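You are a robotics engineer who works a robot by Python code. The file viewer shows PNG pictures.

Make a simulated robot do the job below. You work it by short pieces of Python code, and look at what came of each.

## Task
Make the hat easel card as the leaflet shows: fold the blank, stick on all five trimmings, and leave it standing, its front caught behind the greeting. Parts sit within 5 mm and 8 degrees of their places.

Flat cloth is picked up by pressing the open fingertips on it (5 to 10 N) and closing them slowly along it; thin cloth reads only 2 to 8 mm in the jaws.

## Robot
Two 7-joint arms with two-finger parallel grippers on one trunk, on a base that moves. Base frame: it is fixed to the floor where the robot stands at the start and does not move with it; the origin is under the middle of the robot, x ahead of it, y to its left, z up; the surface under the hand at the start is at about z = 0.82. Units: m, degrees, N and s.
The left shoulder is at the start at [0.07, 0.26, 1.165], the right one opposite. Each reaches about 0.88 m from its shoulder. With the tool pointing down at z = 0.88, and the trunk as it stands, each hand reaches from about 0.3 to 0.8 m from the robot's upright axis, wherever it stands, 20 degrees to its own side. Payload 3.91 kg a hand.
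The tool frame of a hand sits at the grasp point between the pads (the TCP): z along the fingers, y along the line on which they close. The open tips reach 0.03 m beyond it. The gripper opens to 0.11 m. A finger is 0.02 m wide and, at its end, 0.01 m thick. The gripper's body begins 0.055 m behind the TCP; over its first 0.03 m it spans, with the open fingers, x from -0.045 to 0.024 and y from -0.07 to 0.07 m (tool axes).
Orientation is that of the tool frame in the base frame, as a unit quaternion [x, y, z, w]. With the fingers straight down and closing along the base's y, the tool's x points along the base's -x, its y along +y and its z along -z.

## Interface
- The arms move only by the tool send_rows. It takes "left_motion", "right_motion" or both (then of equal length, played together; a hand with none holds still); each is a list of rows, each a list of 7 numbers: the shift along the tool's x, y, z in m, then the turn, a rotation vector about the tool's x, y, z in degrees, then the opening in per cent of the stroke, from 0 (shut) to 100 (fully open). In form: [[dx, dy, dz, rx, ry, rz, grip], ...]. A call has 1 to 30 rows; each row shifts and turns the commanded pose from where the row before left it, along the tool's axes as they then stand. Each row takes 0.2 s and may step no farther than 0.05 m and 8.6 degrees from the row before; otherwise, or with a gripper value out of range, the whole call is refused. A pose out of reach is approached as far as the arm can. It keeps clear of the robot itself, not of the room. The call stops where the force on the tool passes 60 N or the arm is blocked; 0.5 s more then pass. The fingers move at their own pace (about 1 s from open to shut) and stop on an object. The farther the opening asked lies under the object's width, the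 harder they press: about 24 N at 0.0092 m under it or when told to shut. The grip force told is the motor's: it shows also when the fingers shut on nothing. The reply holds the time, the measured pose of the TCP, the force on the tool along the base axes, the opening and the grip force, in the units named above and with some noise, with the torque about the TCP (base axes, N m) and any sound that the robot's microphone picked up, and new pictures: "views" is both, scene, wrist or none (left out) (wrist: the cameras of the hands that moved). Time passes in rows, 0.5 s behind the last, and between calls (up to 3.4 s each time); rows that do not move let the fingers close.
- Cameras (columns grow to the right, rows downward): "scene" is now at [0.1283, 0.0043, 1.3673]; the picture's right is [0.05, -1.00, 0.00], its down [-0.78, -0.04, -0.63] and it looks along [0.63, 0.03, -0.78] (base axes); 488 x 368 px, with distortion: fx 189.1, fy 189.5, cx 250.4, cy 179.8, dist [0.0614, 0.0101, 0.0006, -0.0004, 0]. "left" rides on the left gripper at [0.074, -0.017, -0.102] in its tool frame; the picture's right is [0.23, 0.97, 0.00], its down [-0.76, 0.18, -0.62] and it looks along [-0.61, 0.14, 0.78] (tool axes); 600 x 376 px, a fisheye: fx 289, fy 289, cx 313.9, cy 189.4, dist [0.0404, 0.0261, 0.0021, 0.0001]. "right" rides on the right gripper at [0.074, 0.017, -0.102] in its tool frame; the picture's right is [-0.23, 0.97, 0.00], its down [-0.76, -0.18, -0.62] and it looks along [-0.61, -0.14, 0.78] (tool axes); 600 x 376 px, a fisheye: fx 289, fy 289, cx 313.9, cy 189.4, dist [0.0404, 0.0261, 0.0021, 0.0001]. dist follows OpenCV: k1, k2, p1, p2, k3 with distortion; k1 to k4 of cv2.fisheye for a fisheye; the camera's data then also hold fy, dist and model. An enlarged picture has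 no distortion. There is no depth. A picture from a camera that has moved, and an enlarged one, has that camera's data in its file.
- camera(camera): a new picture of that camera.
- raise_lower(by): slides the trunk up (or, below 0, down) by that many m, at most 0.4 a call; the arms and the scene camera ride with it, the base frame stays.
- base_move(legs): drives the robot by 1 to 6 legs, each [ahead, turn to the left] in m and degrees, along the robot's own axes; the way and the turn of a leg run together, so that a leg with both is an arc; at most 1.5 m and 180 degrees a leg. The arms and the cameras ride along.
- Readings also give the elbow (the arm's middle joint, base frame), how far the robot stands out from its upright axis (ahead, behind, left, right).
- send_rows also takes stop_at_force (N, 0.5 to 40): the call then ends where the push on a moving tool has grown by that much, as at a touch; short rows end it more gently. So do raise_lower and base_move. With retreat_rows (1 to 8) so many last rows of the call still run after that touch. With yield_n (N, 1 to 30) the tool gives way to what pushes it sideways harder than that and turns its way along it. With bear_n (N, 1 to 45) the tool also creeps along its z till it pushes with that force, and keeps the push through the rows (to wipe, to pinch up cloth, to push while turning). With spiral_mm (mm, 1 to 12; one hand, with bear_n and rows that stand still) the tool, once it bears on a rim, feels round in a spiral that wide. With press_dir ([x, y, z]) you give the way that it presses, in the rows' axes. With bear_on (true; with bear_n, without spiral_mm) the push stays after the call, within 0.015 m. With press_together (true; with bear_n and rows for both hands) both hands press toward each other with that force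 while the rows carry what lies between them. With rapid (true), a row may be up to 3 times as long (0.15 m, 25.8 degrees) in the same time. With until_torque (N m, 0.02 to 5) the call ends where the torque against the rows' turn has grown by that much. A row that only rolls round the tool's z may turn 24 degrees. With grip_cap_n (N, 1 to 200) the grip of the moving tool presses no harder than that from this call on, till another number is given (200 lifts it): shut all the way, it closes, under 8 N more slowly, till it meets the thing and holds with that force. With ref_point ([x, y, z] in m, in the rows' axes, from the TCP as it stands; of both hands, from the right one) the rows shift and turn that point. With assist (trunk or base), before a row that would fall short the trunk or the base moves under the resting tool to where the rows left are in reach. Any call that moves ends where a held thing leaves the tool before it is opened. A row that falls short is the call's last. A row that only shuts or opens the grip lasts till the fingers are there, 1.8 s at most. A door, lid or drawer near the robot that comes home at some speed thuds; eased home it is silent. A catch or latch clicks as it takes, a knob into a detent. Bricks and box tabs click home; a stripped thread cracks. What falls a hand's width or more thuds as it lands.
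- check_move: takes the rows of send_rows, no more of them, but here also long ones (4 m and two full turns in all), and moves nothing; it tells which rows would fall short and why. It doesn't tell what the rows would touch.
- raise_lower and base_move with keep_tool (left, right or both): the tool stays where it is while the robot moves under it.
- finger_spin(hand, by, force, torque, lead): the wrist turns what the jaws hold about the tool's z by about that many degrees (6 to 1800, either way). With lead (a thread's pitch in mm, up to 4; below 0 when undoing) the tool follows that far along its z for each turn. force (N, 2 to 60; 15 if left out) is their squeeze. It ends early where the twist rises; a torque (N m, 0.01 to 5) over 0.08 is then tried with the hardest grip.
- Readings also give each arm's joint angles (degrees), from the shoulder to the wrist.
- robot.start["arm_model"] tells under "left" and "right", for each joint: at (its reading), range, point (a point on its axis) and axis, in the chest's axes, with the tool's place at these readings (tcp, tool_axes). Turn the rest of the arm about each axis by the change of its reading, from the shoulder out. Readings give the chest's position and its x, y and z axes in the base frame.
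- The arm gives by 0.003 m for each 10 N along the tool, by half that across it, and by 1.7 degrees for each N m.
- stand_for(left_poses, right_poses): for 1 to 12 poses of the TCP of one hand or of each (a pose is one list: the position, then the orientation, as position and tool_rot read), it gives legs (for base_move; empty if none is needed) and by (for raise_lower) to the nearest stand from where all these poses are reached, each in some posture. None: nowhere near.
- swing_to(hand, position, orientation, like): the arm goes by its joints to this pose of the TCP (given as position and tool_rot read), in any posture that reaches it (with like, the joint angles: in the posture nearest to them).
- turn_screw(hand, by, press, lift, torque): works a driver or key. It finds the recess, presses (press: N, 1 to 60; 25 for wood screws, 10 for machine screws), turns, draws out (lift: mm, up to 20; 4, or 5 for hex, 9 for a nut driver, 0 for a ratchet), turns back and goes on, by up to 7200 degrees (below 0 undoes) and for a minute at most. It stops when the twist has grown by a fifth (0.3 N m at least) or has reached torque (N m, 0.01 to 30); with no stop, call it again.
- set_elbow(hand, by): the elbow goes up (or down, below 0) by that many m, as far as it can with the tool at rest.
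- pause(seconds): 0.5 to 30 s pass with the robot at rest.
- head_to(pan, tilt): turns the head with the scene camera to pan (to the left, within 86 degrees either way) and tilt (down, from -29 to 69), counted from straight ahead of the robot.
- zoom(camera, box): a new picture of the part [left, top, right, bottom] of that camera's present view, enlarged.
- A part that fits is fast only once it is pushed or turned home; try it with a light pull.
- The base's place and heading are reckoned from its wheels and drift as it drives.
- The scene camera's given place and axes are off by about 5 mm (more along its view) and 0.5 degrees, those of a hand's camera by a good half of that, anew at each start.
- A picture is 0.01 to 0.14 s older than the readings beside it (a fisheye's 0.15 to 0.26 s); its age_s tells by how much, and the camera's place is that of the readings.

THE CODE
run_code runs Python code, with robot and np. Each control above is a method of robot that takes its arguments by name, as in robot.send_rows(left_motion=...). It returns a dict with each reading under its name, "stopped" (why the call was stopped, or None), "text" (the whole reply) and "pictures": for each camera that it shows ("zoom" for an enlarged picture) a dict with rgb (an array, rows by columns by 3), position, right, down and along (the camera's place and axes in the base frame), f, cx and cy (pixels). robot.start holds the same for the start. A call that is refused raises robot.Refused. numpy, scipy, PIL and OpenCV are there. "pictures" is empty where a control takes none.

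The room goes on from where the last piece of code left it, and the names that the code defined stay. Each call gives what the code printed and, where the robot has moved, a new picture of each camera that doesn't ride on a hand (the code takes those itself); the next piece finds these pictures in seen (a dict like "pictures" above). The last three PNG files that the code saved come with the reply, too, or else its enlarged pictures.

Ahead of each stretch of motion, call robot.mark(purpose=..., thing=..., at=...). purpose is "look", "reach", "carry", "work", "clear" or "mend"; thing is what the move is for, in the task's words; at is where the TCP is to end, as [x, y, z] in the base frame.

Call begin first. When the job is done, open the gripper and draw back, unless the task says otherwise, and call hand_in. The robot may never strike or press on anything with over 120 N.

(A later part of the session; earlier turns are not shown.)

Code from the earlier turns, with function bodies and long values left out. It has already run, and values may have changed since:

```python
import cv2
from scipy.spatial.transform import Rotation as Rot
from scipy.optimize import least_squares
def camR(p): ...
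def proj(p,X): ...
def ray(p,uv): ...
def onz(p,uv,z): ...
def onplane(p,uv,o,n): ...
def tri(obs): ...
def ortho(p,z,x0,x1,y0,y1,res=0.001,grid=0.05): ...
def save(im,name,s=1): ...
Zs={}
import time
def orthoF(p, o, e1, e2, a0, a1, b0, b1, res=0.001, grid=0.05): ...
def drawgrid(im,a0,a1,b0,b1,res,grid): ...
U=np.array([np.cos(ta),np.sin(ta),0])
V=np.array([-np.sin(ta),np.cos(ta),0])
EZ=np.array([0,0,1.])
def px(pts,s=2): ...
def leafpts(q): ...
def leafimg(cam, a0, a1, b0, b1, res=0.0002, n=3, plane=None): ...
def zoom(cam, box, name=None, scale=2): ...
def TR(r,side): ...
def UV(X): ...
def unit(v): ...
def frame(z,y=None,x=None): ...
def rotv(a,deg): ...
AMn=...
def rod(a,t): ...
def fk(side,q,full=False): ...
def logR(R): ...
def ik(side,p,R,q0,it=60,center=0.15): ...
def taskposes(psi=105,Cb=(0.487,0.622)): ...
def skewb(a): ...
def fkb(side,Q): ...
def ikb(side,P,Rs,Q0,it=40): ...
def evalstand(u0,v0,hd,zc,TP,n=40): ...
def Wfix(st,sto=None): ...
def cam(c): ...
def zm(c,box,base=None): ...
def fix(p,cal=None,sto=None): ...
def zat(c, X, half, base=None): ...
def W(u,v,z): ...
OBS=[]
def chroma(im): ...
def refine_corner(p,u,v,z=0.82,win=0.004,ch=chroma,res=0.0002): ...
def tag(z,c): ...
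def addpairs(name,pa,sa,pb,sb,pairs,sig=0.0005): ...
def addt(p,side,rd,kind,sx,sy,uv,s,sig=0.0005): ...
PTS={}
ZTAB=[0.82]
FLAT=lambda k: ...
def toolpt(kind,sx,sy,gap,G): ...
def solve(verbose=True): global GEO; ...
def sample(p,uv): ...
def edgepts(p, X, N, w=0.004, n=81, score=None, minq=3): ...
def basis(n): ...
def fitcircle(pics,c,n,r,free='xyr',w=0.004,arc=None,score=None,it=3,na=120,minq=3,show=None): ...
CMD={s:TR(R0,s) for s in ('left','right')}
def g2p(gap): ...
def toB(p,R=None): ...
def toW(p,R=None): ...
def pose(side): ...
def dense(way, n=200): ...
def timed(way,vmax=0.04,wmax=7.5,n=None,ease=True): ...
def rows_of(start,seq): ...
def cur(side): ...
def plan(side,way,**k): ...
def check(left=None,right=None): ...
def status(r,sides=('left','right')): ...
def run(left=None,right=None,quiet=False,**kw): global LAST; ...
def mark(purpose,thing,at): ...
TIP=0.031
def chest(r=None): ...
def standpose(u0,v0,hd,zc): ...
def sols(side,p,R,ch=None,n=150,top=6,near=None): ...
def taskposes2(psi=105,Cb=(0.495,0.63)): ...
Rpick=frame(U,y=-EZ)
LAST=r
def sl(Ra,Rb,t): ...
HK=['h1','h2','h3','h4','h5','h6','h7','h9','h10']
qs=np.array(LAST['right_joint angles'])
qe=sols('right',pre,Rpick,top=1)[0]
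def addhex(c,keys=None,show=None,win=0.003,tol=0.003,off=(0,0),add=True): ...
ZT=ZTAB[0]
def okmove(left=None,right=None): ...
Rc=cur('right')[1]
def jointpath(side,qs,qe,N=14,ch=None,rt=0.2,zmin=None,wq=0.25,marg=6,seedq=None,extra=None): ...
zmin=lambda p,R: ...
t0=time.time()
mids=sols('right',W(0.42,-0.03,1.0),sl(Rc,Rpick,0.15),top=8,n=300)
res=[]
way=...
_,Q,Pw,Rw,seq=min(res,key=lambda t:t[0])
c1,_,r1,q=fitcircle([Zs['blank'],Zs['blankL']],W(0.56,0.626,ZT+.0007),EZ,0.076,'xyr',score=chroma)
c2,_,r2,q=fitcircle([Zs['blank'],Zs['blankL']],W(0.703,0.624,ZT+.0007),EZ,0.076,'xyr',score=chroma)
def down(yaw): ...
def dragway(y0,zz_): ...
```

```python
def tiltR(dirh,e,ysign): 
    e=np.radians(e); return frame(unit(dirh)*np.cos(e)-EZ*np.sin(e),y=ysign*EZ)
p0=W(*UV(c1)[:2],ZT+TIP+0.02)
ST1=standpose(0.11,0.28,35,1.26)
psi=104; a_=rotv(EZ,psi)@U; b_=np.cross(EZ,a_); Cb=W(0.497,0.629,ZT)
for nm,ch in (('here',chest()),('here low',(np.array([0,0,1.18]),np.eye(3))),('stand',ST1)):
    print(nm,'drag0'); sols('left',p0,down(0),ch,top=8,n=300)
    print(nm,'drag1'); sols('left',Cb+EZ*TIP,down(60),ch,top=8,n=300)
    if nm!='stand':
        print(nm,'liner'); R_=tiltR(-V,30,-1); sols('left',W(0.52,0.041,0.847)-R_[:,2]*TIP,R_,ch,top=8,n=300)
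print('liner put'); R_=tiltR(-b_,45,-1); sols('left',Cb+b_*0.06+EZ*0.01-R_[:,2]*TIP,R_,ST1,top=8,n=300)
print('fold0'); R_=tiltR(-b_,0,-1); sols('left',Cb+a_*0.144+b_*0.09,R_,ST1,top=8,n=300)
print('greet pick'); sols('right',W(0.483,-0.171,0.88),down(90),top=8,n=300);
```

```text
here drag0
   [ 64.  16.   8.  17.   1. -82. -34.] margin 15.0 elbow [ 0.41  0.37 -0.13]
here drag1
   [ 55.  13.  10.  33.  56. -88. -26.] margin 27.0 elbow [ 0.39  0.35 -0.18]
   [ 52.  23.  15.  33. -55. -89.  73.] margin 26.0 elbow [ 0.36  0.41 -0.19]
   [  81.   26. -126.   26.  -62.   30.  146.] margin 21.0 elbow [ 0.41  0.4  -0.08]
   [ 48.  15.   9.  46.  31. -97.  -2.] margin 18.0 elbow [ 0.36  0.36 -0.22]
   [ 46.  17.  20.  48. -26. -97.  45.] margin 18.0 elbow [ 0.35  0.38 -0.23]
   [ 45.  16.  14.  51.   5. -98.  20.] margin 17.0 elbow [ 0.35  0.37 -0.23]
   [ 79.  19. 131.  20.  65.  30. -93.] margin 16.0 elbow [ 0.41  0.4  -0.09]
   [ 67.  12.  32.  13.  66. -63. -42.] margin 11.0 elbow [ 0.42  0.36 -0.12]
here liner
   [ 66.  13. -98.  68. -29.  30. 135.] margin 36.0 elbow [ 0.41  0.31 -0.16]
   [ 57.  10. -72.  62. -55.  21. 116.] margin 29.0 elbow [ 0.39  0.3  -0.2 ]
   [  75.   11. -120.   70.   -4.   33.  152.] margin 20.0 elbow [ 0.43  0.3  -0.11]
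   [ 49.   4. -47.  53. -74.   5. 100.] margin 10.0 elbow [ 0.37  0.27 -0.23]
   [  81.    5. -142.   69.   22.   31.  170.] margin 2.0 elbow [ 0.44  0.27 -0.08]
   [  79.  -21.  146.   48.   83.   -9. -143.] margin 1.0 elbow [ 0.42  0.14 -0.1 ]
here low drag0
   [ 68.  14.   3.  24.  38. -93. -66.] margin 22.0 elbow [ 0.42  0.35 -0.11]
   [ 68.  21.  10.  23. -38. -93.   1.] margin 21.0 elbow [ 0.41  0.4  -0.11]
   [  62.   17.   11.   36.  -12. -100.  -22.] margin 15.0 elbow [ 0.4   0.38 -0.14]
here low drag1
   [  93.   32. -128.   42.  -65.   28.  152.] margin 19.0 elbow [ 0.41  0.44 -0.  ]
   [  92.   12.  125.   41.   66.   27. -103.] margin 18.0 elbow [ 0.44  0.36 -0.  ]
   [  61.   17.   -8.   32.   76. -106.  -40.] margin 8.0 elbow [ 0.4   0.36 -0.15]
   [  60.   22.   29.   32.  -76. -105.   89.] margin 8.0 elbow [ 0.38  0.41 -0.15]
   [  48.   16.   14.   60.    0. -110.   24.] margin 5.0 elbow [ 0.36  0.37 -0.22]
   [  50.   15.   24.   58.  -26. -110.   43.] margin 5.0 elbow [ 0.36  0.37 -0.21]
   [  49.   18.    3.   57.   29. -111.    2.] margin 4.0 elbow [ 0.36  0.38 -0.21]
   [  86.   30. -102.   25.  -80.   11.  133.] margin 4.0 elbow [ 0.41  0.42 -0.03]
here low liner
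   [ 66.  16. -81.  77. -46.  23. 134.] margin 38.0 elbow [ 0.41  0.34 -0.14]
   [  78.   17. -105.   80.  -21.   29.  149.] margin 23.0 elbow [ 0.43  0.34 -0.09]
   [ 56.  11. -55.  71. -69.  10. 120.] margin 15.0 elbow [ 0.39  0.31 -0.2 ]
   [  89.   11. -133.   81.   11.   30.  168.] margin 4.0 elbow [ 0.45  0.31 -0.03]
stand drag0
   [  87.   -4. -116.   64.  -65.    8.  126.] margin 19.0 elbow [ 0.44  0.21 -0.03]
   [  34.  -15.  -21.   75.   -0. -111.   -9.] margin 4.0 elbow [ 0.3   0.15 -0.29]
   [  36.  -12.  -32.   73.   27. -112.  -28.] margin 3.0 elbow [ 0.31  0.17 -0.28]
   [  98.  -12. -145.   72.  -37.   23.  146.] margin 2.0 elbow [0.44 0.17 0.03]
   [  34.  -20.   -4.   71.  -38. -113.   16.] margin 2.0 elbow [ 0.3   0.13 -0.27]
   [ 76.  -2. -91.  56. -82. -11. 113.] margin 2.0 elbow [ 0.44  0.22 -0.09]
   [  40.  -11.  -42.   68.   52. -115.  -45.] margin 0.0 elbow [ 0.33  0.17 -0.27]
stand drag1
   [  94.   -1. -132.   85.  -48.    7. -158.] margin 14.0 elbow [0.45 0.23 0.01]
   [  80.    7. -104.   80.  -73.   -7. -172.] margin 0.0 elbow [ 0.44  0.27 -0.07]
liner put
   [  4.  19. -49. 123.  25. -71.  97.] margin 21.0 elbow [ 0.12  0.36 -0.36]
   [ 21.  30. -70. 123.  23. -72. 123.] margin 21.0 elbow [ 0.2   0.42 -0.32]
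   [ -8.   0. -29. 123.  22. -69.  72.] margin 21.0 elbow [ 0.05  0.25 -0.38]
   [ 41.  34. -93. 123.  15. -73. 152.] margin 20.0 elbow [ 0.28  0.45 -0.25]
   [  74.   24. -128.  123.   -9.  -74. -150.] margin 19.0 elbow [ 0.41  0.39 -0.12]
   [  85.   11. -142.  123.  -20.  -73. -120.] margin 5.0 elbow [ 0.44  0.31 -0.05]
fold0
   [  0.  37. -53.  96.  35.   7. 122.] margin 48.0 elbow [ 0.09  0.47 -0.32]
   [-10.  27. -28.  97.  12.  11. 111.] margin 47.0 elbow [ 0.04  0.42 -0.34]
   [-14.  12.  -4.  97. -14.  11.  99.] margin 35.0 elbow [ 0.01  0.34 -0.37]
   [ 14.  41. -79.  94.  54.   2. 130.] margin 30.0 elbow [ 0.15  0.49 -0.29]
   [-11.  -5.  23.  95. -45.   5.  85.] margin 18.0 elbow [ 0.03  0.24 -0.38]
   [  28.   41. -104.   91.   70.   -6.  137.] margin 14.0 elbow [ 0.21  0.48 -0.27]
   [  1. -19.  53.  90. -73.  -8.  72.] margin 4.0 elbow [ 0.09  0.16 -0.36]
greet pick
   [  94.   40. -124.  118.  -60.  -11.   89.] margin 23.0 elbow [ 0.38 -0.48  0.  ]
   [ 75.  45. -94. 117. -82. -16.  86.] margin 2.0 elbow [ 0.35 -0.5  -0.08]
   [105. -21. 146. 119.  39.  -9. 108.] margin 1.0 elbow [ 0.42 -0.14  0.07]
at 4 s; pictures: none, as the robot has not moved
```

```python
def leanpose(cen,yaw,lean):
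    # tips' line over cen (on the surface), tool leaning toward its camera side by lean
    R0_=down(yaw); R=rotv(R0_[:,1],-lean)@R0_
    if np.dot(R[:,2],R0_[:,0])>0: R=rotv(R0_[:,1],lean)@R0_
    low=np.array([0.0097*np.sign(-R[2,0]+1e-9),0,TIP]); d=R@low; p=np.asarray(cen)-R[:,2]*TIP; p[2]=cen[2]-d[2]
    return p,R
def dragway(y0,l0,zz_,dpsi=104.5):
    out=[]
    for t_ in np.linspace(0,1,9)[1:]:
        s_=1-(1-t_)**2
        cen=W(UV(c1)[0]+(0.497-UV(c1)[0])*s_,UV(c1)[1]+(0.629-UV(c1)[1])*t_,zz_)
        out.append((*leanpose(cen,y0+dpsi*(t_**1.3),l0*max(0,1-t_/0.75)),100))
    return out
for l0 in (8,12,16):
  for y0 in (20,0,-20,-40):
    pa,Ra=leanpose(W(*UV(c1)[:2],ZT+0.001),y0,l0)
    s1=plan('left',[(pa+EZ*0.02,Ra,100)]); s2=timed([(pa,Ra,100)]+dragway(y0,l0,ZT+0.001),wmax=8.5,ease=False)
    print(l0,y0,len(s1),len(s2),okmove(left=s1+[(pa,Ra,100)]+s2))
```

```text
8 20 12 13 (False, 'left hand would fall short: row 23, 24, 25, 26 (row 23: joint 7 at its end (1 is at the shoulder); short by 0.003 m and 7.0 degrees; another posture of the arm reaches the last pose; with assist the robot looks for a place from which the rows are in reach)')
8 0 12 13 (False, 'left hand would fall short: row 26 (row 26: joint 7 at its end (1 is at the shoulder); short by 0.001 m and 7.0 degrees; another posture of the arm reaches the last pose; with assist the robot looks for a place from which the rows are in reach)')
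8 -20 12 13 (True, 'every row is in reach')
8 -40 13 13 (False, 'left hand would fall short: row 13, 14 (row 13: joint 3 at its end (1 is at the shoulder); short by 0.01 m and 1.0 degrees; another posture of the arm reaches the last pose; with assist the robot looks for a place from which the rows are in reach)')
12 20 12 13 (False, 'left hand would fall short: row 23, 24, 25, 26 (row 23: joint 7 at its end (1 is at the shoulder); short by 0.003 m and 7.0 degrees; another posture of the arm reaches the last pose; with assist the robot looks for a place from which the rows are in reach)')
12 0 12 13 (False, 'left hand would fall short: row 26 (row 26: joint 7 at its end (1 is at the shoulder); short by 0.001 m and 7.0 degrees; another posture of the arm reaches the last pose; with assist the robot looks for a place from which the rows are in reach)')
12 -20 12 13 (True, 'every row is in reach')
12 -40 13 13 (False, 'left hand would fall short: row 14 (row 14: joint 3 at its end (1 is at the shoulder); short by 0.011 m and 0.0 degrees; another posture of the arm reaches the last pose; with assist the robot looks for a place from which the rows are in reach)')
16 20 12 13 (False, 'left hand would fall short: row 23, 24, 25, 26 (row 23: joint 7 at its end (1 is at the shoulder); short by 0.003 m and 7.0 degrees; another posture of the arm reaches the last pose; with assist the robot looks for a place from which the rows are in reach)')
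16 0 12 13 (False, 'left hand would fall short: row 26 (row 26: joint 7 at its end (1 is at the shoulder); short by 0.001 m and 7.0 degrees; another posture of the arm reaches the last pose; with assist the robot looks for a place from which the rows are in reach)')
16 -20 12 13 (True, 'every row is in reach')
16 -40 13 13 (True, 'every row is in reach')
at 4 s; pictures: scene
```

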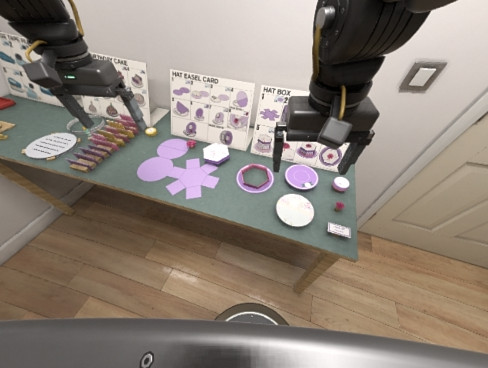

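```python
y0,l0=-24,14
pa,Ra=leanpose(W(*UV(c1)[:2],ZT+0.001),y0,l0)
s1=plan('left',[(pa+EZ*0.012,Ra,100)]); s2=timed([(pa,Ra,100)]+dragway(y0,l0,ZT+0.001),wmax=8.5,ease=False)
ok,t=okmove(left=s1+[(pa,Ra,100)]+s2); print(t)
if ok:
    mark('reach','blank',pa)
    r=run(left=s1)
    p=cam('left'); save(p['rgb'],'a.png',2)
    z=zat('scene',c1,0.13); save(z['rgb'],'b.png',2)
```

```text
every row is in reach
left uvz [0.552  0.6276 0.8652] err mm [-0.9 -1.4  2.5] deg 0.21 F [0.3, 0.6, 0.6] T [-0.01, 0.0, 0.02] gap 0.1099 0.1 q [82.0, 27.2, -131.3, 26.5, -42.3, 40.0, 73.7]
t 7.1 stopped None chest z 1.2604 ["left joints allow a turn about the tool's z of: [260.0, -100.0]"]
at 7 s; pictures: scene, a.png, b.png
```

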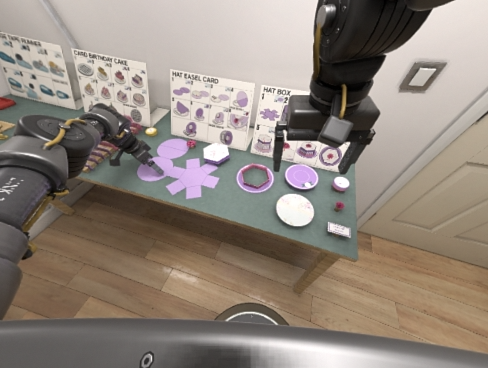

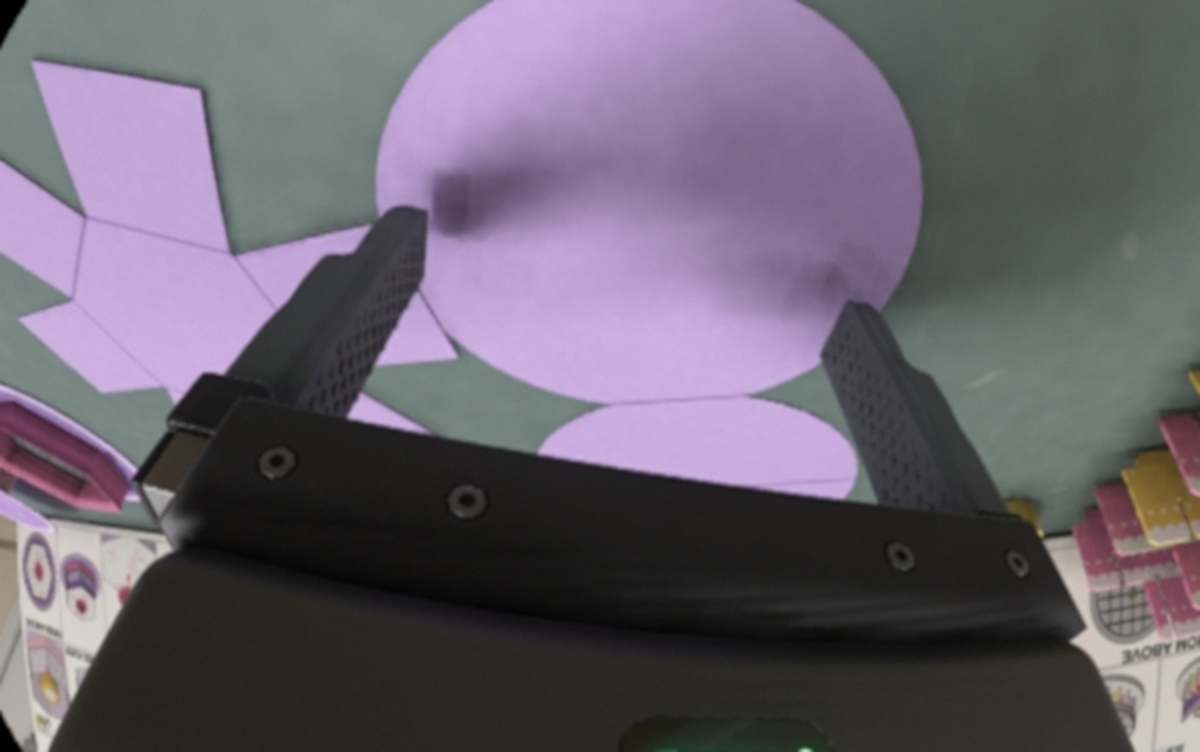

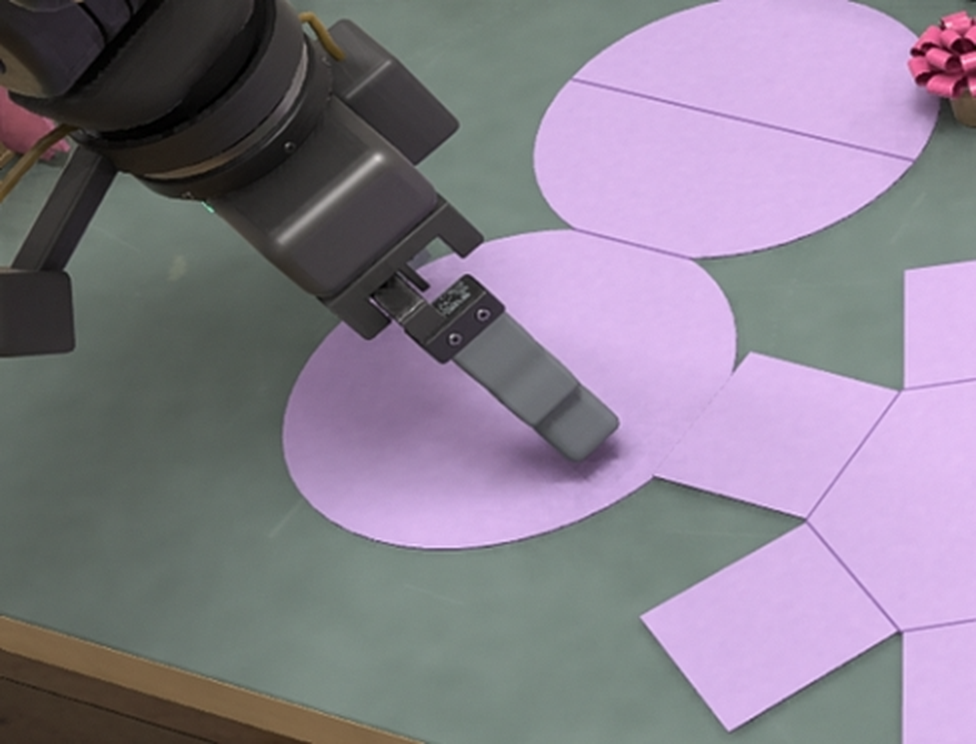

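```python
def camrel(side):
    c=cam(side); p,R=TR(LAST,side); return ((c['position']-p)@R*1000).round(1), np.degrees(Rot.from_matrix(R.T@camR(c).T).as_rotvec()).round(2)
print(camrel('left'),camrel('right'))
addhex('left',add=False,tol=0.006); addhex('scene',add=False)
CMD['left']=TR(LAST,'left')
p,R,g=cur('left')
mark('reach','blank',pa)
r=run(left=[(p-EZ*0.004*k,R,100) for k in range(1,7)],stop_at_force=3)
p,R=pose('left'); print('low tip z',[(p+R@[sx*0.0097,sy*0.058,TIP])[2].round(4) for sx in (1,-1) for sy in (1,-1)])
```

```text
(array([  72. ,  -14.7, -102.4]), array([-32.61, -25.71,  73.84])) (array([  74.2,   17.7, -102.6]), array([-27.48, -34.46,  98.75]))
left [('h1', [1.3, 0.1]), ('h2', [1.3, -0.1]), ('h3', [1.2, 0.8]), ('h4', [1.0, 0.6]), ('h5', [-0.0, -0.0]), ('h6', [1.5, -1.3])]
scene [('h1', [-0.3, -0.2]), ('h2', [-0.2, -0.2]), ('h3', [-0.1, -0.1]), ('h4', [-0.1, 0.0]), ('h5', [-0.0, 0.1]), ('h6', [-0.3, -0.1]), ('h7', [-0.3, -0.1]), ('h9', [-0.1, 0.4]), ('h10', [-0.4, 0.1])]
left uvz [0.5537 0.629  0.8533] err mm [0. 0. 0.] deg 0.0 F [0.6, -0.5, 1.0] T [-0.03, -0.03, 0.01] gap 0.1099 0.1 q [79.8, 25.7, -132.9, 22.9, -40.1, 42.3, 74.8]
t 8.6 stopped stopped in row 5 (left hand): the force on the tool changed by as much as was asked; the commanded pose now lies on the row's line, as far along as the tool got chest z 1.2603 ["left joints allow a turn about the tool's z of: [260.0, -100.0]", "stopped in row 5 (left hand): the force on the tool changed by as much as was asked; the commanded pose now lies on the row's line, as far along as the tool got"]
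low tip z [np.float64(0.8208), np.float64(0.8209), np.float64(0.8256), np.float64(0.8256)]
at 9 s; pictures: scene, 181_zoom.png, 183_zoom.png
```

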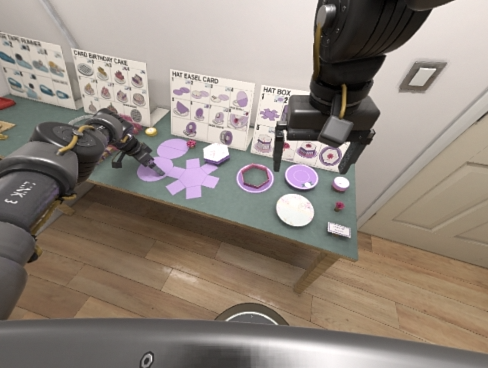

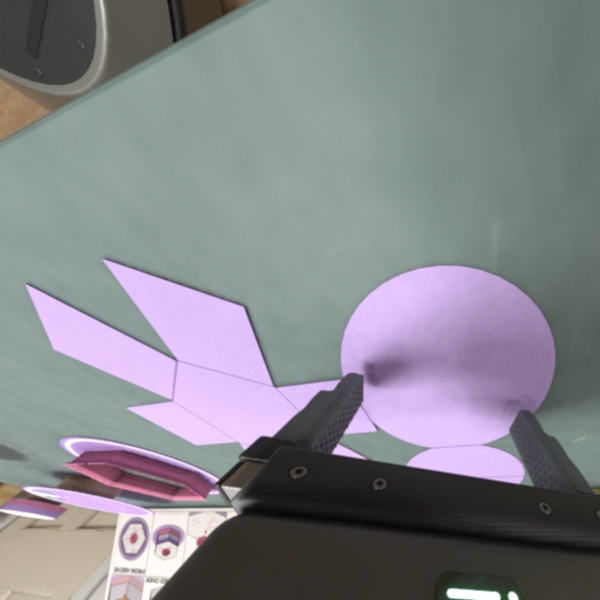

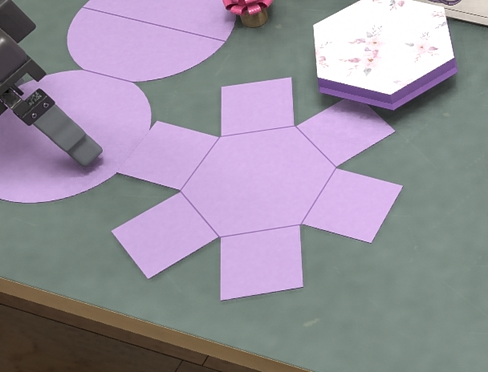

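```python
print(camrel('left'))
r=robot.pause(seconds=0.5); LAST=r; status(r); print(camrel('left'),camrel('right'))
p,R=pose('left'); print('low tip z',[(p+R@[sx*0.0097,sy*0.058,TIP])[2].round(4) for sx in (1,-1) for sy in (1,-1)])
def addhex(c,keys=None,show=None,win=0.003,tol=0.003,off=(0,0),add=True,each=False):
    base=cam(c); z=None if each else zat(c,W(0.555,0.44,ZT),0.15,base); got=[]; fb=fix(base)
    for k in keys or HK:
        X=PTS[k]+U*off[0]+V*off[1]; u_,v_,z_=UV(X)
        if each:
            uv=proj(fb,X); Hh,Ww=base['rgb'].shape[:2]
            if not(15<uv[0]<Ww-15 and 15<uv[1]<Hh-15) or (X-fb['position'])@fb['along']<0.02: continue
            z=zat(c,X,max(0.025,0.12*np.linalg.norm(X-fb['position'])),base)
        f=fix(z); uv=proj(f,X); Hh,Ww=z['rgb'].shape[:2]
        if not(10<uv[0]<Ww-10 and 10<uv[1]<Hh-10): continue
        uv,Y=refine_corner(z,u_,v_,z_,win=win)
        an=np.linspace(0,2*np.pi,48,endpoint=False); S=sample(z,proj(f,Y+0.006*np.c_[np.cos(an),np.sin(an),0*an]))
        chv=(S[:,0]+S[:,2])/2-S[:,1]; th=(chv.max()+chv.min())/2; pur=(chv>th)&(S.mean(1)>100); grn=(chv<th)&(S.mean(1)>50)
        if chv.max()-chv.min()>20 and 9<=pur.sum()<=15 and grn.sum()>=32 and 1e-6<np.linalg.norm(Y-X)<tol:
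            if add: OBS.append((z,k,uv,0.0004))
            got.append((k,((UV(Y)-UV(PTS[k]))[:2]*1000).round(1).tolist()))
    if show: save(z['rgb'],show,1.5)
    print(c,got); return z
addhex('left',each=True,tol=0.005)
solve(); ZT=ZTAB[0]
z=zm('left',[170,60,280,170]); save(z['rgb'],'a.png',1.5)
```

```text
(array([  72.3,  -17.4, -101.9]), array([-32.56, -25.61,  73.71]))
left uvz [0.5535 0.6289 0.8533] err mm [-0.2  0.   0. ] deg 0.0 F [-0.02, -0.11, 0.79] T [0.0, 0.02, -0.02] gap 0.1099 0.0 q [79.8, 25.6, -132.9, 22.9, -40.2, 42.4, 74.8]
right uvz [0.3873 0.0012 1.2303] err mm [ 0.7 -0.6 -0.5] deg 0.11 F [-0.13, -0.35, 0.23] T [-0.02, -0.07, 0.01] gap 0.11 0.0 q [126.5, 17.0, -84.3, 121.9, -83.7, 38.1, -161.2]
t 9.1 stopped None chest z 1.2603 []
(array([  72.2,  -17.4, -101.9]), array([-32.53, -25.58,  73.72])) (array([  74.1,   17.6, -102.6]), array([-27.48, -34.43,  98.78]))
low tip z [np.float64(0.8208), np.float64(0.8209), np.float64(0.8256), np.float64(0.8256)]
left [('h1', [0.8, -1.4]), ('h6', [0.4, 1.0])]
scene [ 1.9 -1.4 -6.3] [ 0.19  0.05 -0.08]
left [-3.4 -1.4  3.9] [ 0.02 -0.04  0.04]
right [-1.4  2.1 -1.7] [0.04 0.08 0.04]
toff left [-0.3  0.2 -0.1] [-0.03 -0.    0.03]
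toff right [-0.3  0.8  0.3] [-0.03  0.01  0.04]
geo [ 0.0097  0.0009  0.0306  0.0232 -0.0636  0.0253  0.046 ] table 0.8179 +- 0.0015 sto {}
rms 0.3 worst [('h10:left', np.int64(76), np.float64(0.9)), ('h5:right', np.int64(22), np.float64(0.8)), ('h9:left', np.int64(75), np.float64(0.8)), ('h4:right', np.int64(21), np.float64(0.7)), ('h1:right', np.int64(77), np.float64(0.7)), ('h2:right', np.int64(19), np.float64(0.7))]
at 9 s; pictures: scene, a.png
```

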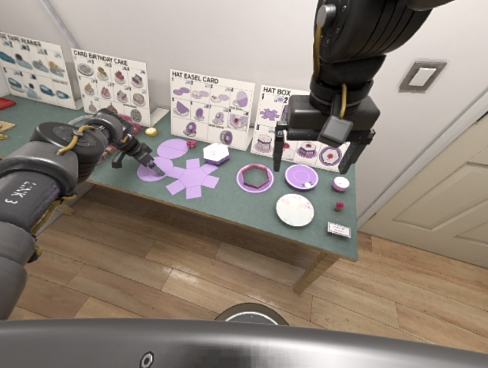

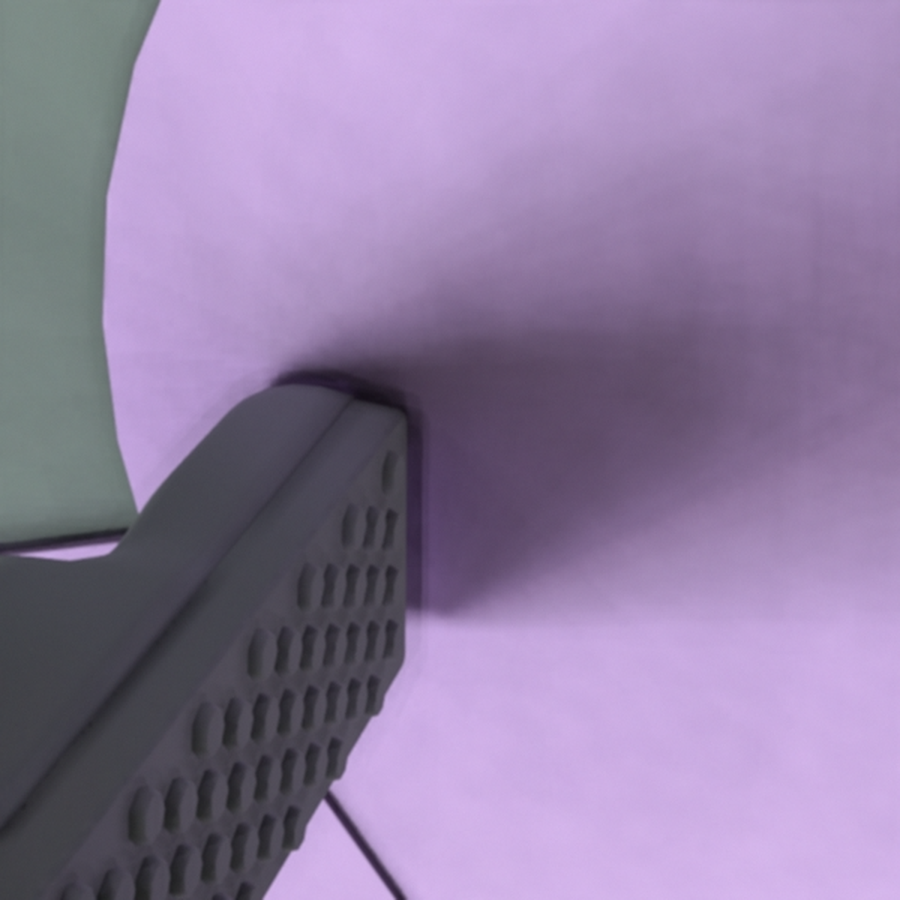

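```python
CMD['left']=TR(LAST,'left'); p,R,g=cur('left')
pa,Ra=leanpose(W(*UV(c1)[:2],0.8208),y0,l0); dlt=p-pa; print(dlt)
way=[(q+dlt*np.array([0,0,1.]),S,g_) for q,S,g_ in dragway(y0,l0,0.8208)]
DRAG=timed([(p,R,100)]+way,vmax=0.008,wmax=5.5); print(len(DRAG))
mark('work','blank',DRAG[-1][0])
r=run(left=[(p,R,100)]*3+DRAG[:8],bear_n=8,bear_on=True)
z=zat('scene',W(0.6,0.65,ZT),0.22); save(z['rgb'],'a.png',2)
save(cam('left')['rgb'],'b.png',2)
addhex('scene',add=False);
```

```text
[ 0.0009 -0.0005  0.0001]
22
left uvz [0.5143 0.6261 0.8514] err mm [ 0.6 -0.8 -1.3] deg 0.6 F [0.9, 0.8, 11.3] T [-0.07, 0.01, -0.31] gap 0.1098 0.1 q [80.4, 30.5, -113.9, 33.0, -59.9, 18.1, 97.5]
t 11.8 stopped None chest z 1.2586 ["left joints allow a turn about the tool's z of: [290.0, -90.0]"]
scene [('h1', [-2.2, -1.2]), ('h2', [-1.6, -1.3]), ('h3', [-1.1, -1.2]), ('h4', [-0.7, -0.6]), ('h5', [-0.3, -0.3]), ('h6', [-0.5, -0.2]), ('h7', [-0.6, 0.2]), ('h9', [-1.7, 0.6]), ('h10', [-2.4, 0.0])]
at 12 s; pictures: scene, a.png, b.png
```

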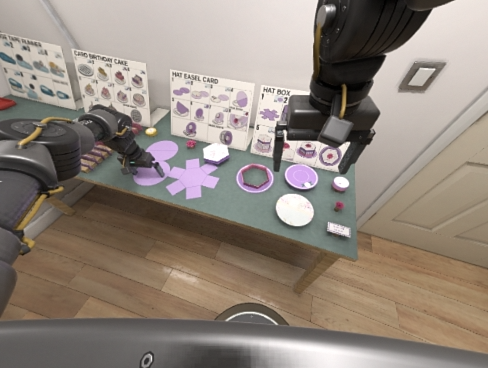

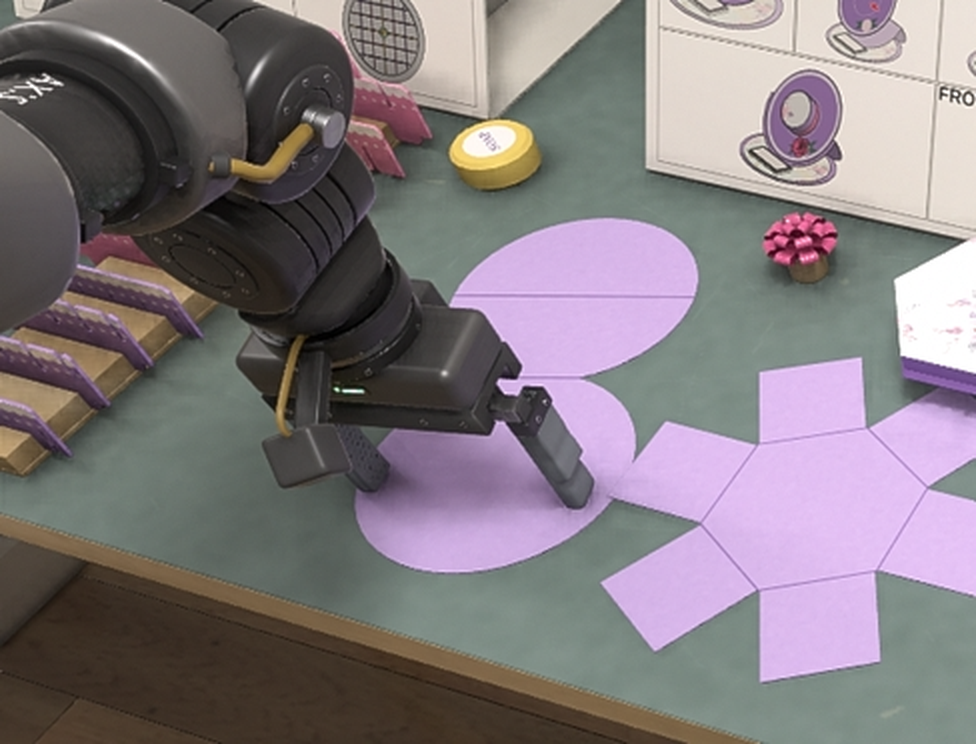

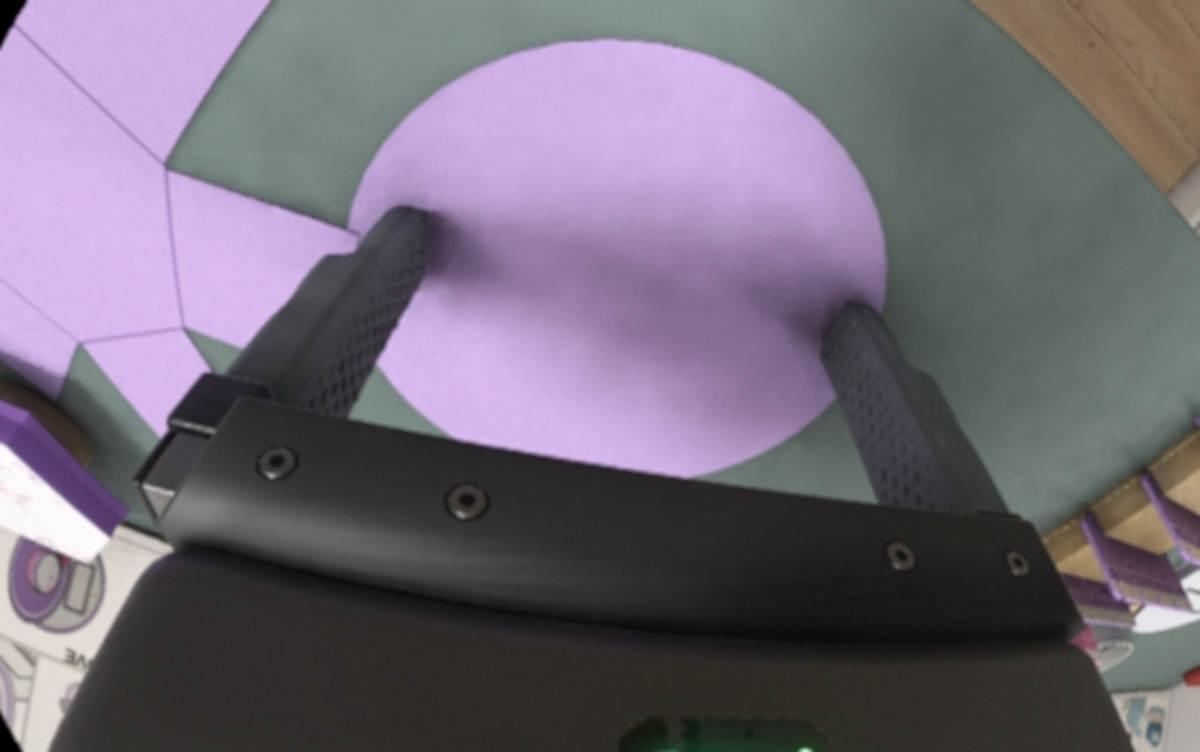

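```python
RB=0.076; DC=0.1437
def blankpose(pics,cen,psi,w=0.008,flap=True,show=None,zz_=None):
    zz_=ZT+0.0007 if zz_ is None else zz_; x=np.array([*UV(cen)[:2],psi],float); an=np.radians(np.linspace(22,338,100))
    def model(x):
        a=rotv(EZ,x[2])@U; b=np.cross(EZ,a); C=W(x[0],x[1],zz_); N1=np.cos(an)[:,None]*a+np.sin(an)[:,None]*b
        return [(C,N1)]+([(C+a*DC,-N1)] if flap else [])
    for it in range(4):
        E=[]
        for p in pics:
            for j,(C,N) in enumerate(model(x)):
                uv,ok,tt=edgepts(p,C+RB*N,N,w=[w,w/2,0.002,0.002][it],score=chroma,minq=2.5)
                if len(uv): E.append((j,onz(fix(p),uv,zz_)))
        def f(x):
            m=model(x); return np.r_[np.concatenate([np.linalg.norm(P-m[j][0],axis=1)-RB for j,P in E]),(x[2]-psi)*1e-7]
        s=least_squares(f,x,loss='cauchy',f_scale=0.0004 if it>1 else 0.002,x_scale=[0.001,0.001,0.5]); x=s.x
    if show:
        p=pics[0]; im=cv2.resize(p['rgb'],None,fx=2,fy=2,interpolation=cv2.INTER_CUBIC)
        for C,N in model(x):
            for q in proj(fix(p),C+RB*N): cv2.circle(im,tuple(int(round(t_)) for t_ in (q+.5)*2-.5),1,(255,0,0),-1)
        save(im,show)
    print('blank',x,'n',len(s.fun),'inl',(np.abs(s.fun)<0.0005).sum()); return x
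def yawof(R): x=-R[:,0]; return np.degrees(np.arctan2(x@V,x@U))
p,R=pose('left'); print('hand yaw',np.degrees(np.arctan2(-R[:,1]@U,R[:,1]@V)),UV(p+R[:,2]*TIP))
x=blankpose([z],W(0.52,0.627,ZT),15,w=0.02,show='a.png')
save(orthoF(fix(z),[0,0,ZT],U,V,0.38,0.82,0.45,0.95,res=0.0005,grid=0.02),'b.png')
```

```text
hand yaw 11.640550210158944 [0.5176 0.6267 0.8206]
blank [ 0.5339  0.6253 16.8295] n 60 inl 56
at 12 s; pictures: a.png, b.png
```

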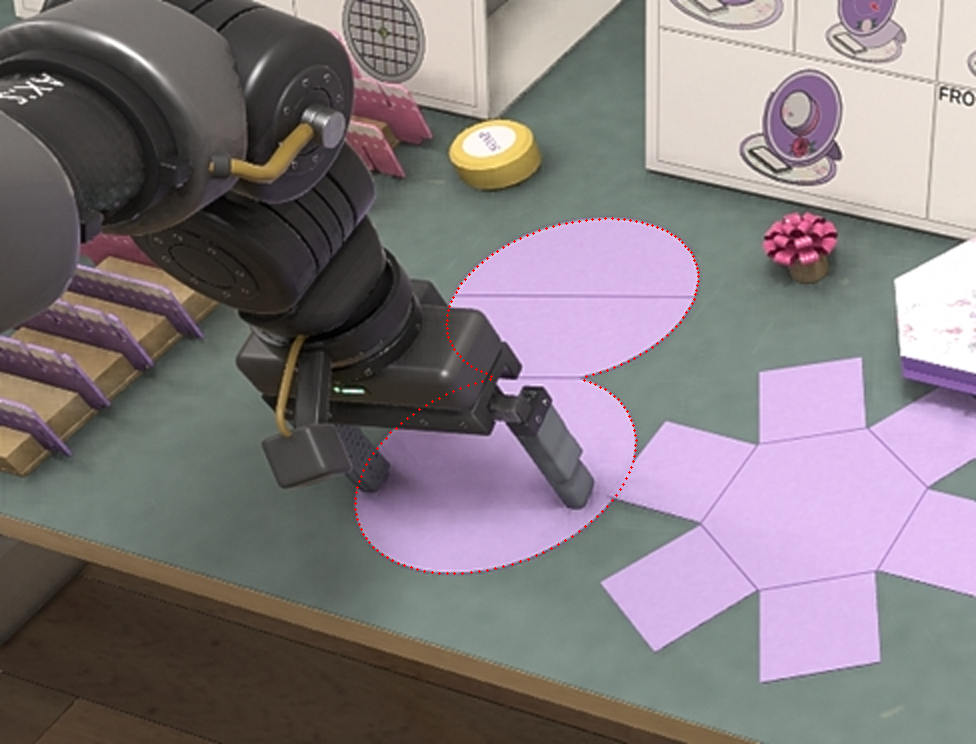

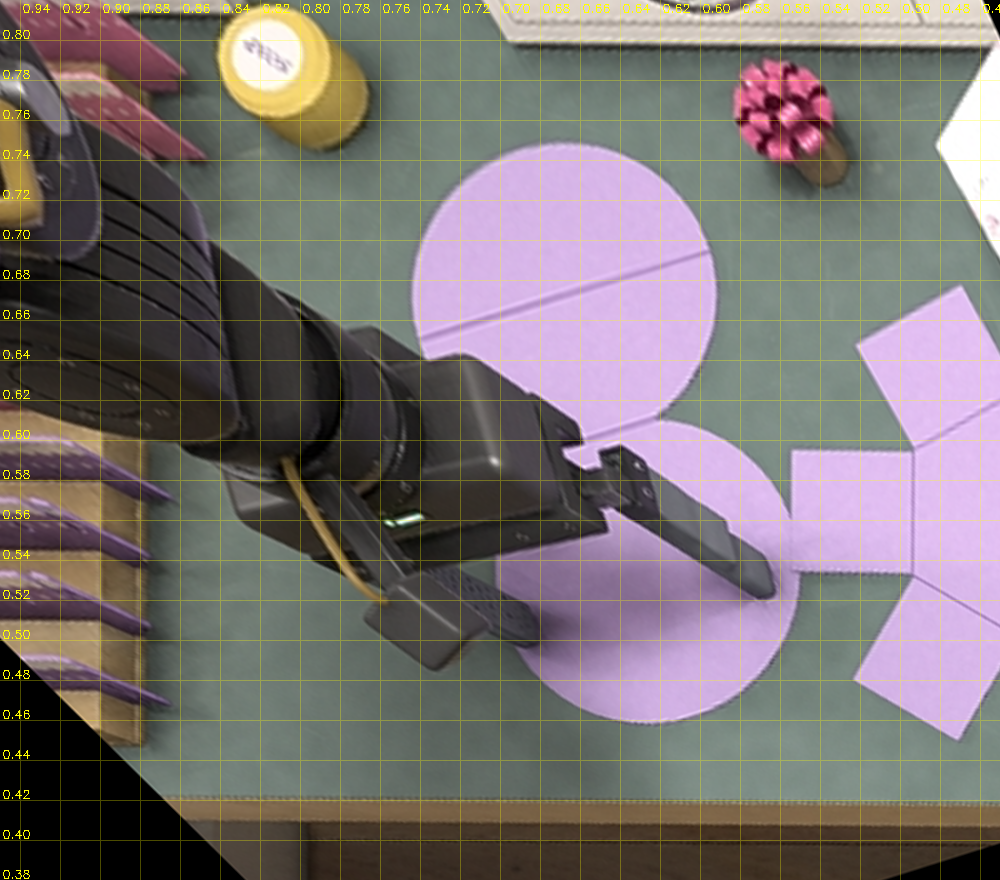

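```python
def dragseq(x,xt,n,lean_to=0):
    p,R=pose('left'); tipm=p+R[:,2]*TIP; C=W(x[0],x[1],0); yaw=np.degrees(np.arctan2(-R[:,1]@U,R[:,1]@V)); lean=np.degrees(np.arccos(-R[2,2]))
    p0_,R0_=leanpose(np.r_[tipm[:2],0.82],yaw,lean); dz=p[2]-p0_[2]; way=[]
    for t_ in np.linspace(0,1,7)[1:]:
        xx=x+(np.array(xt)-x)*t_; cen=W(xx[0],xx[1],0)+rotv(EZ,xx[2]-x[2])@(tipm-C); cen[2]=0.82+dz
        way.append((*leanpose(cen,yaw+xx[2]-x[2],lean+(lean_to-lean)*min(1,t_*1.5)),100))
    return timed([(p,R,100)]+way,n=n)
CMD['left']=TR(LAST,'left')
seq=dragseq(x,[0.512,0.629,55],10); print(okmove(left=seq))
mark('work','blank',seq[-1][0])
r=run(left=seq,bear_n=8,bear_on=True)
z=zat('scene',W(0.55,0.68,ZT),0.22); zl=cam('left')
p,R=pose('left'); print('hand yaw',np.degrees(np.arctan2(-R[:,1]@U,R[:,1]@V)),UV(p+R[:,2]*TIP))
x=blankpose([z],W(0.515,0.628,ZT),48,w=0.025,show='a.png'); save(zl['rgb'],'b.png',2)
```

```text
(True, 'every row is in reach')
left uvz [0.4995 0.6198 0.8507] err mm [ 1.1 -0.6  0.2] deg 0.25 F [-0.2, -0.3, 8.8] T [-0.1, -0.1, -0.13] gap 0.1098 0.1 q [77.3, 20.3, -122.7, 11.7, -67.8, 32.5, 127.0]
t 14.4 stopped None chest z 1.2586 ["left joints allow a turn about the tool's z of: [330.0, -40.0]"]
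hand yaw 50.03774444317026 [0.4994 0.6197 0.8197]
blank [ 0.5267  0.6326 48.    ] n 24 inl 23
at 14 s; pictures: scene, a.png, b.png
```

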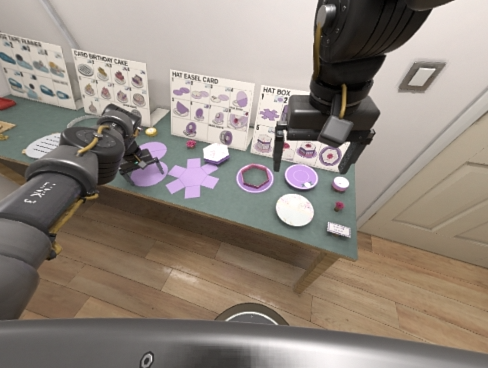

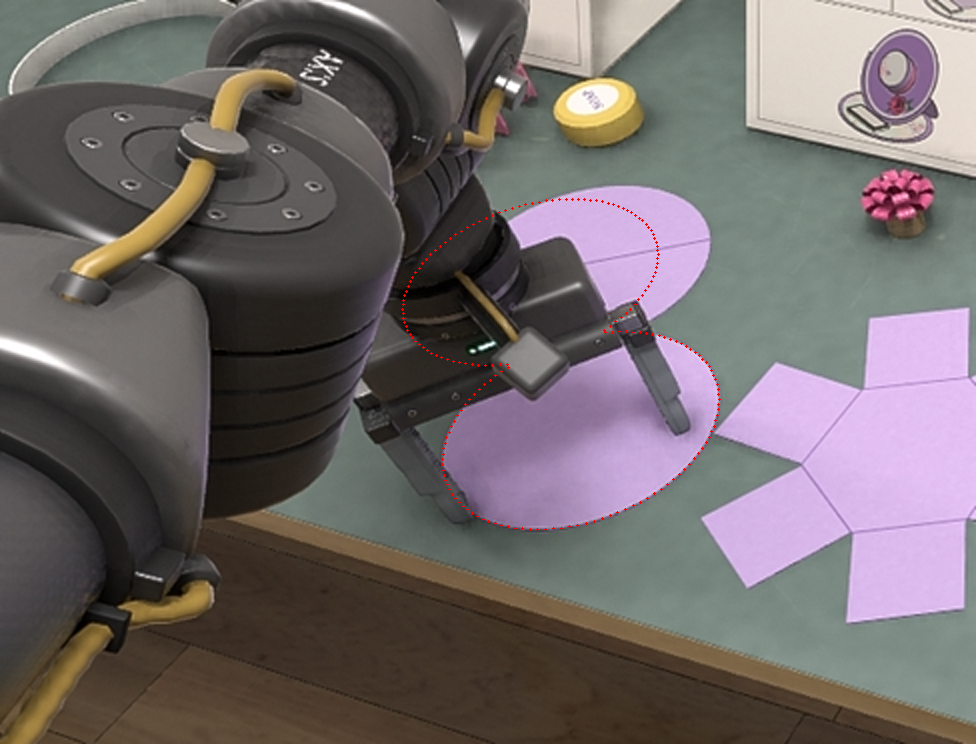

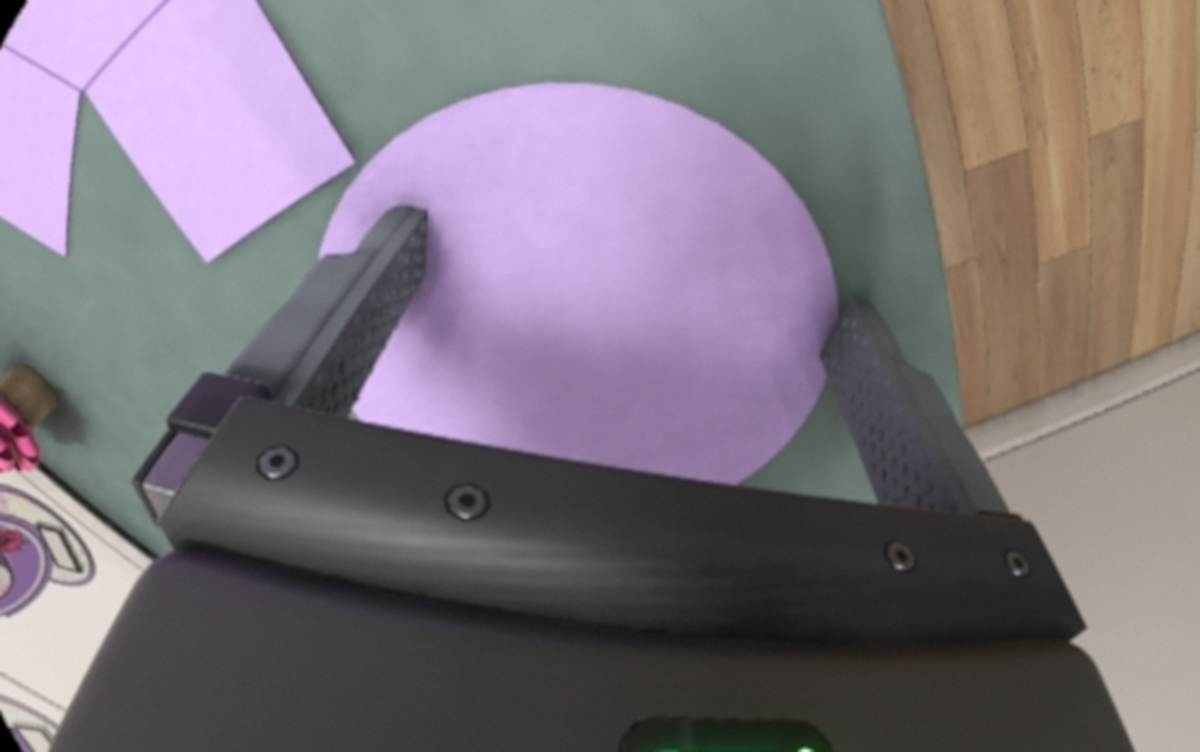

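```python
x1=np.array([0.5339,0.6253,16.83])
x=blankpose([z],W(0.5267,0.6326,ZT),34,w=0.012,show='a.png')
def inblank(x,P): return (rotv(EZ,-x[2])@(UV(P)-[x[0],x[1],0]))[:2]*1000
def tipsat(u,v,yaw): d=rotv(EZ,yaw)@V*0.058; c=W(u,v,0); return c+d,c-d
for xx,(u_,v_,yw) in [([0.5593,0.6261,-0.75],(0.560,0.626,-24)),(x1,(0.5176,0.6267,11.6)),(x,(0.4994,0.6197,50.0))]:
    print([inblank(xx,t_).round(0) for t_ in tipsat(u_,v_,yw)])
r=robot.pause(seconds=1); LAST=r; status(r,['left'])
```

```text
blank [ 0.5267  0.6326 34.8333] n 42 inl 41
[array([24., 53.]), array([-22., -53.])]
[array([-10.,  64.]), array([-20., -52.])]
[array([-45.,  61.]), array([-15., -51.])]
left uvz [0.4995 0.6198 0.8507] err mm [ 1.1 -0.6  0.2] deg 0.23 F [0.05, -0.18, 8.11] T [-0.15, -0.13, -0.14] gap 0.1098 0.0 q [77.3, 20.3, -122.3, 11.4, -68.1, 32.3, 126.6]
t 15.4 stopped None chest z 1.2594 []
at 15 s; pictures: scene, a.png
```

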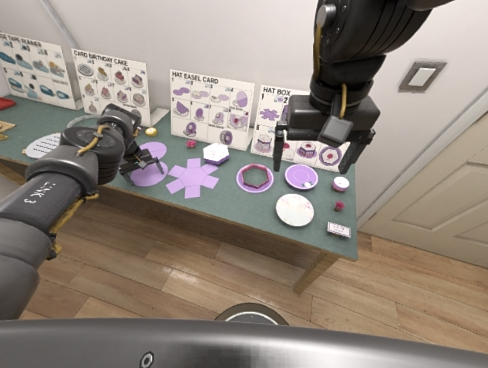

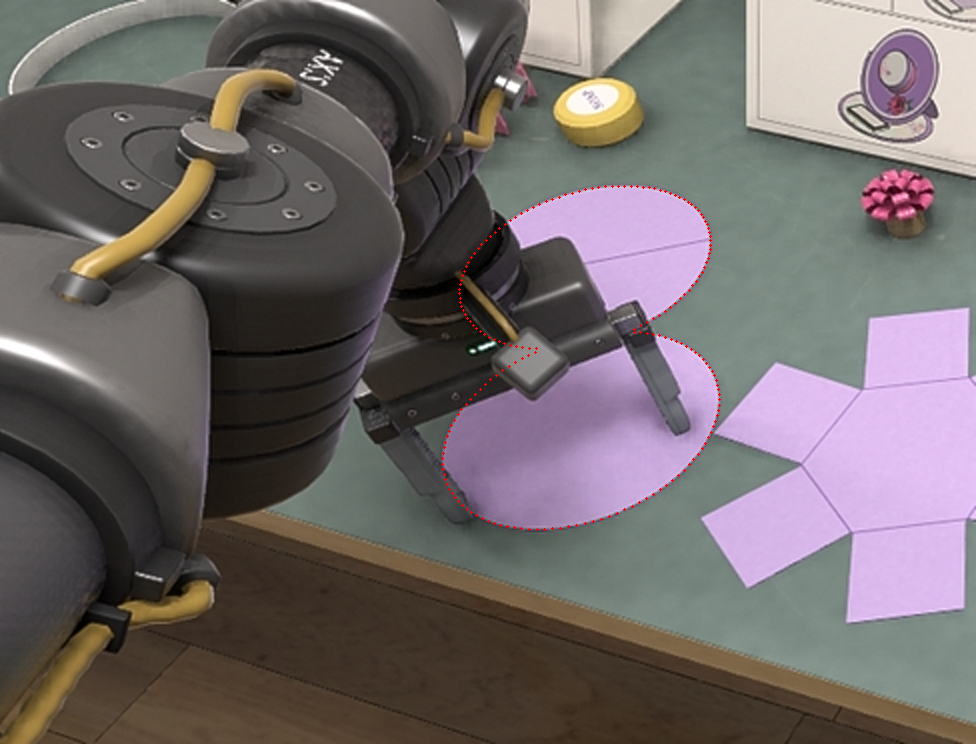

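```python
CMD['left']=TR(LAST,'left'); p,R,g=cur('left')
pa,Ra=leanpose(W(x[0],x[1],0.8205),-8,8); Ra=Ra@rotv([1,0,0],0.2)
seq=plan('left',[(p+EZ*0.008,R,100),(pa+EZ*0.009,Ra,100),(pa+EZ*0.002,Ra,100)]); print(len(seq),okmove(left=seq))
mark('mend','blank',pa)
r=run(left=seq)
CMD['left']=TR(LAST,'left'); p,R,g=cur('left')
r=run(left=[(p,R,100)]*6,bear_n=13,bear_on=True)
def cop(r,side):
    F=np.array(r.get(side+'_mean force',r[side+'_force'])); T=np.array(r[side+'_torque']); p,R=TR(r,side)
    T=T-np.cross(R[:,2]*TIP,F); d=np.array([-T[1],T[0],0])/F[2]; return (d@R*1000).round(0)
print('cop (tool axes)',cop(r,'left'))
z=zat('scene',W(0.55,0.68,ZT),0.22); x=blankpose([z],W(x[0],x[1],ZT),x[2],w=0.006,show='a.png')
```

```text
10 (True, 'every row is in reach')
left uvz [0.5209 0.6339 0.8531] err mm [-1.3  1.  -1.4] deg 0.29 F [0.4, -0.3, 2.1] T [0.02, -0.01, -0.03] gap 0.1098 0.2 q [81.1, 29.4, -121.0, 29.7, -55.1, 27.1, 80.2]
t 18.1 stopped None chest z 1.2581 ["left joints allow a turn about the tool's z of: [270.0, -100.0]"]
left uvz [0.521  0.6339 0.8527] err mm [ 0.1  0.  -0.4] deg 0.16 F [-0.37, 0.78, 10.59] T [0.04, 0.16, -0.03] gap 0.1098 0.0 q [80.6, 28.5, -122.0, 27.8, -54.6, 28.7, 80.1]
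t 19.7 stopped None chest z 1.2585 ["left joints allow a turn about the tool's z of: [270.0, -100.0]"]
cop (tool axes) [18. -4. -2.]
blank [ 0.5269  0.6333 34.8203] n 64 inl 61
at 20 s; pictures: scene, a.png
```

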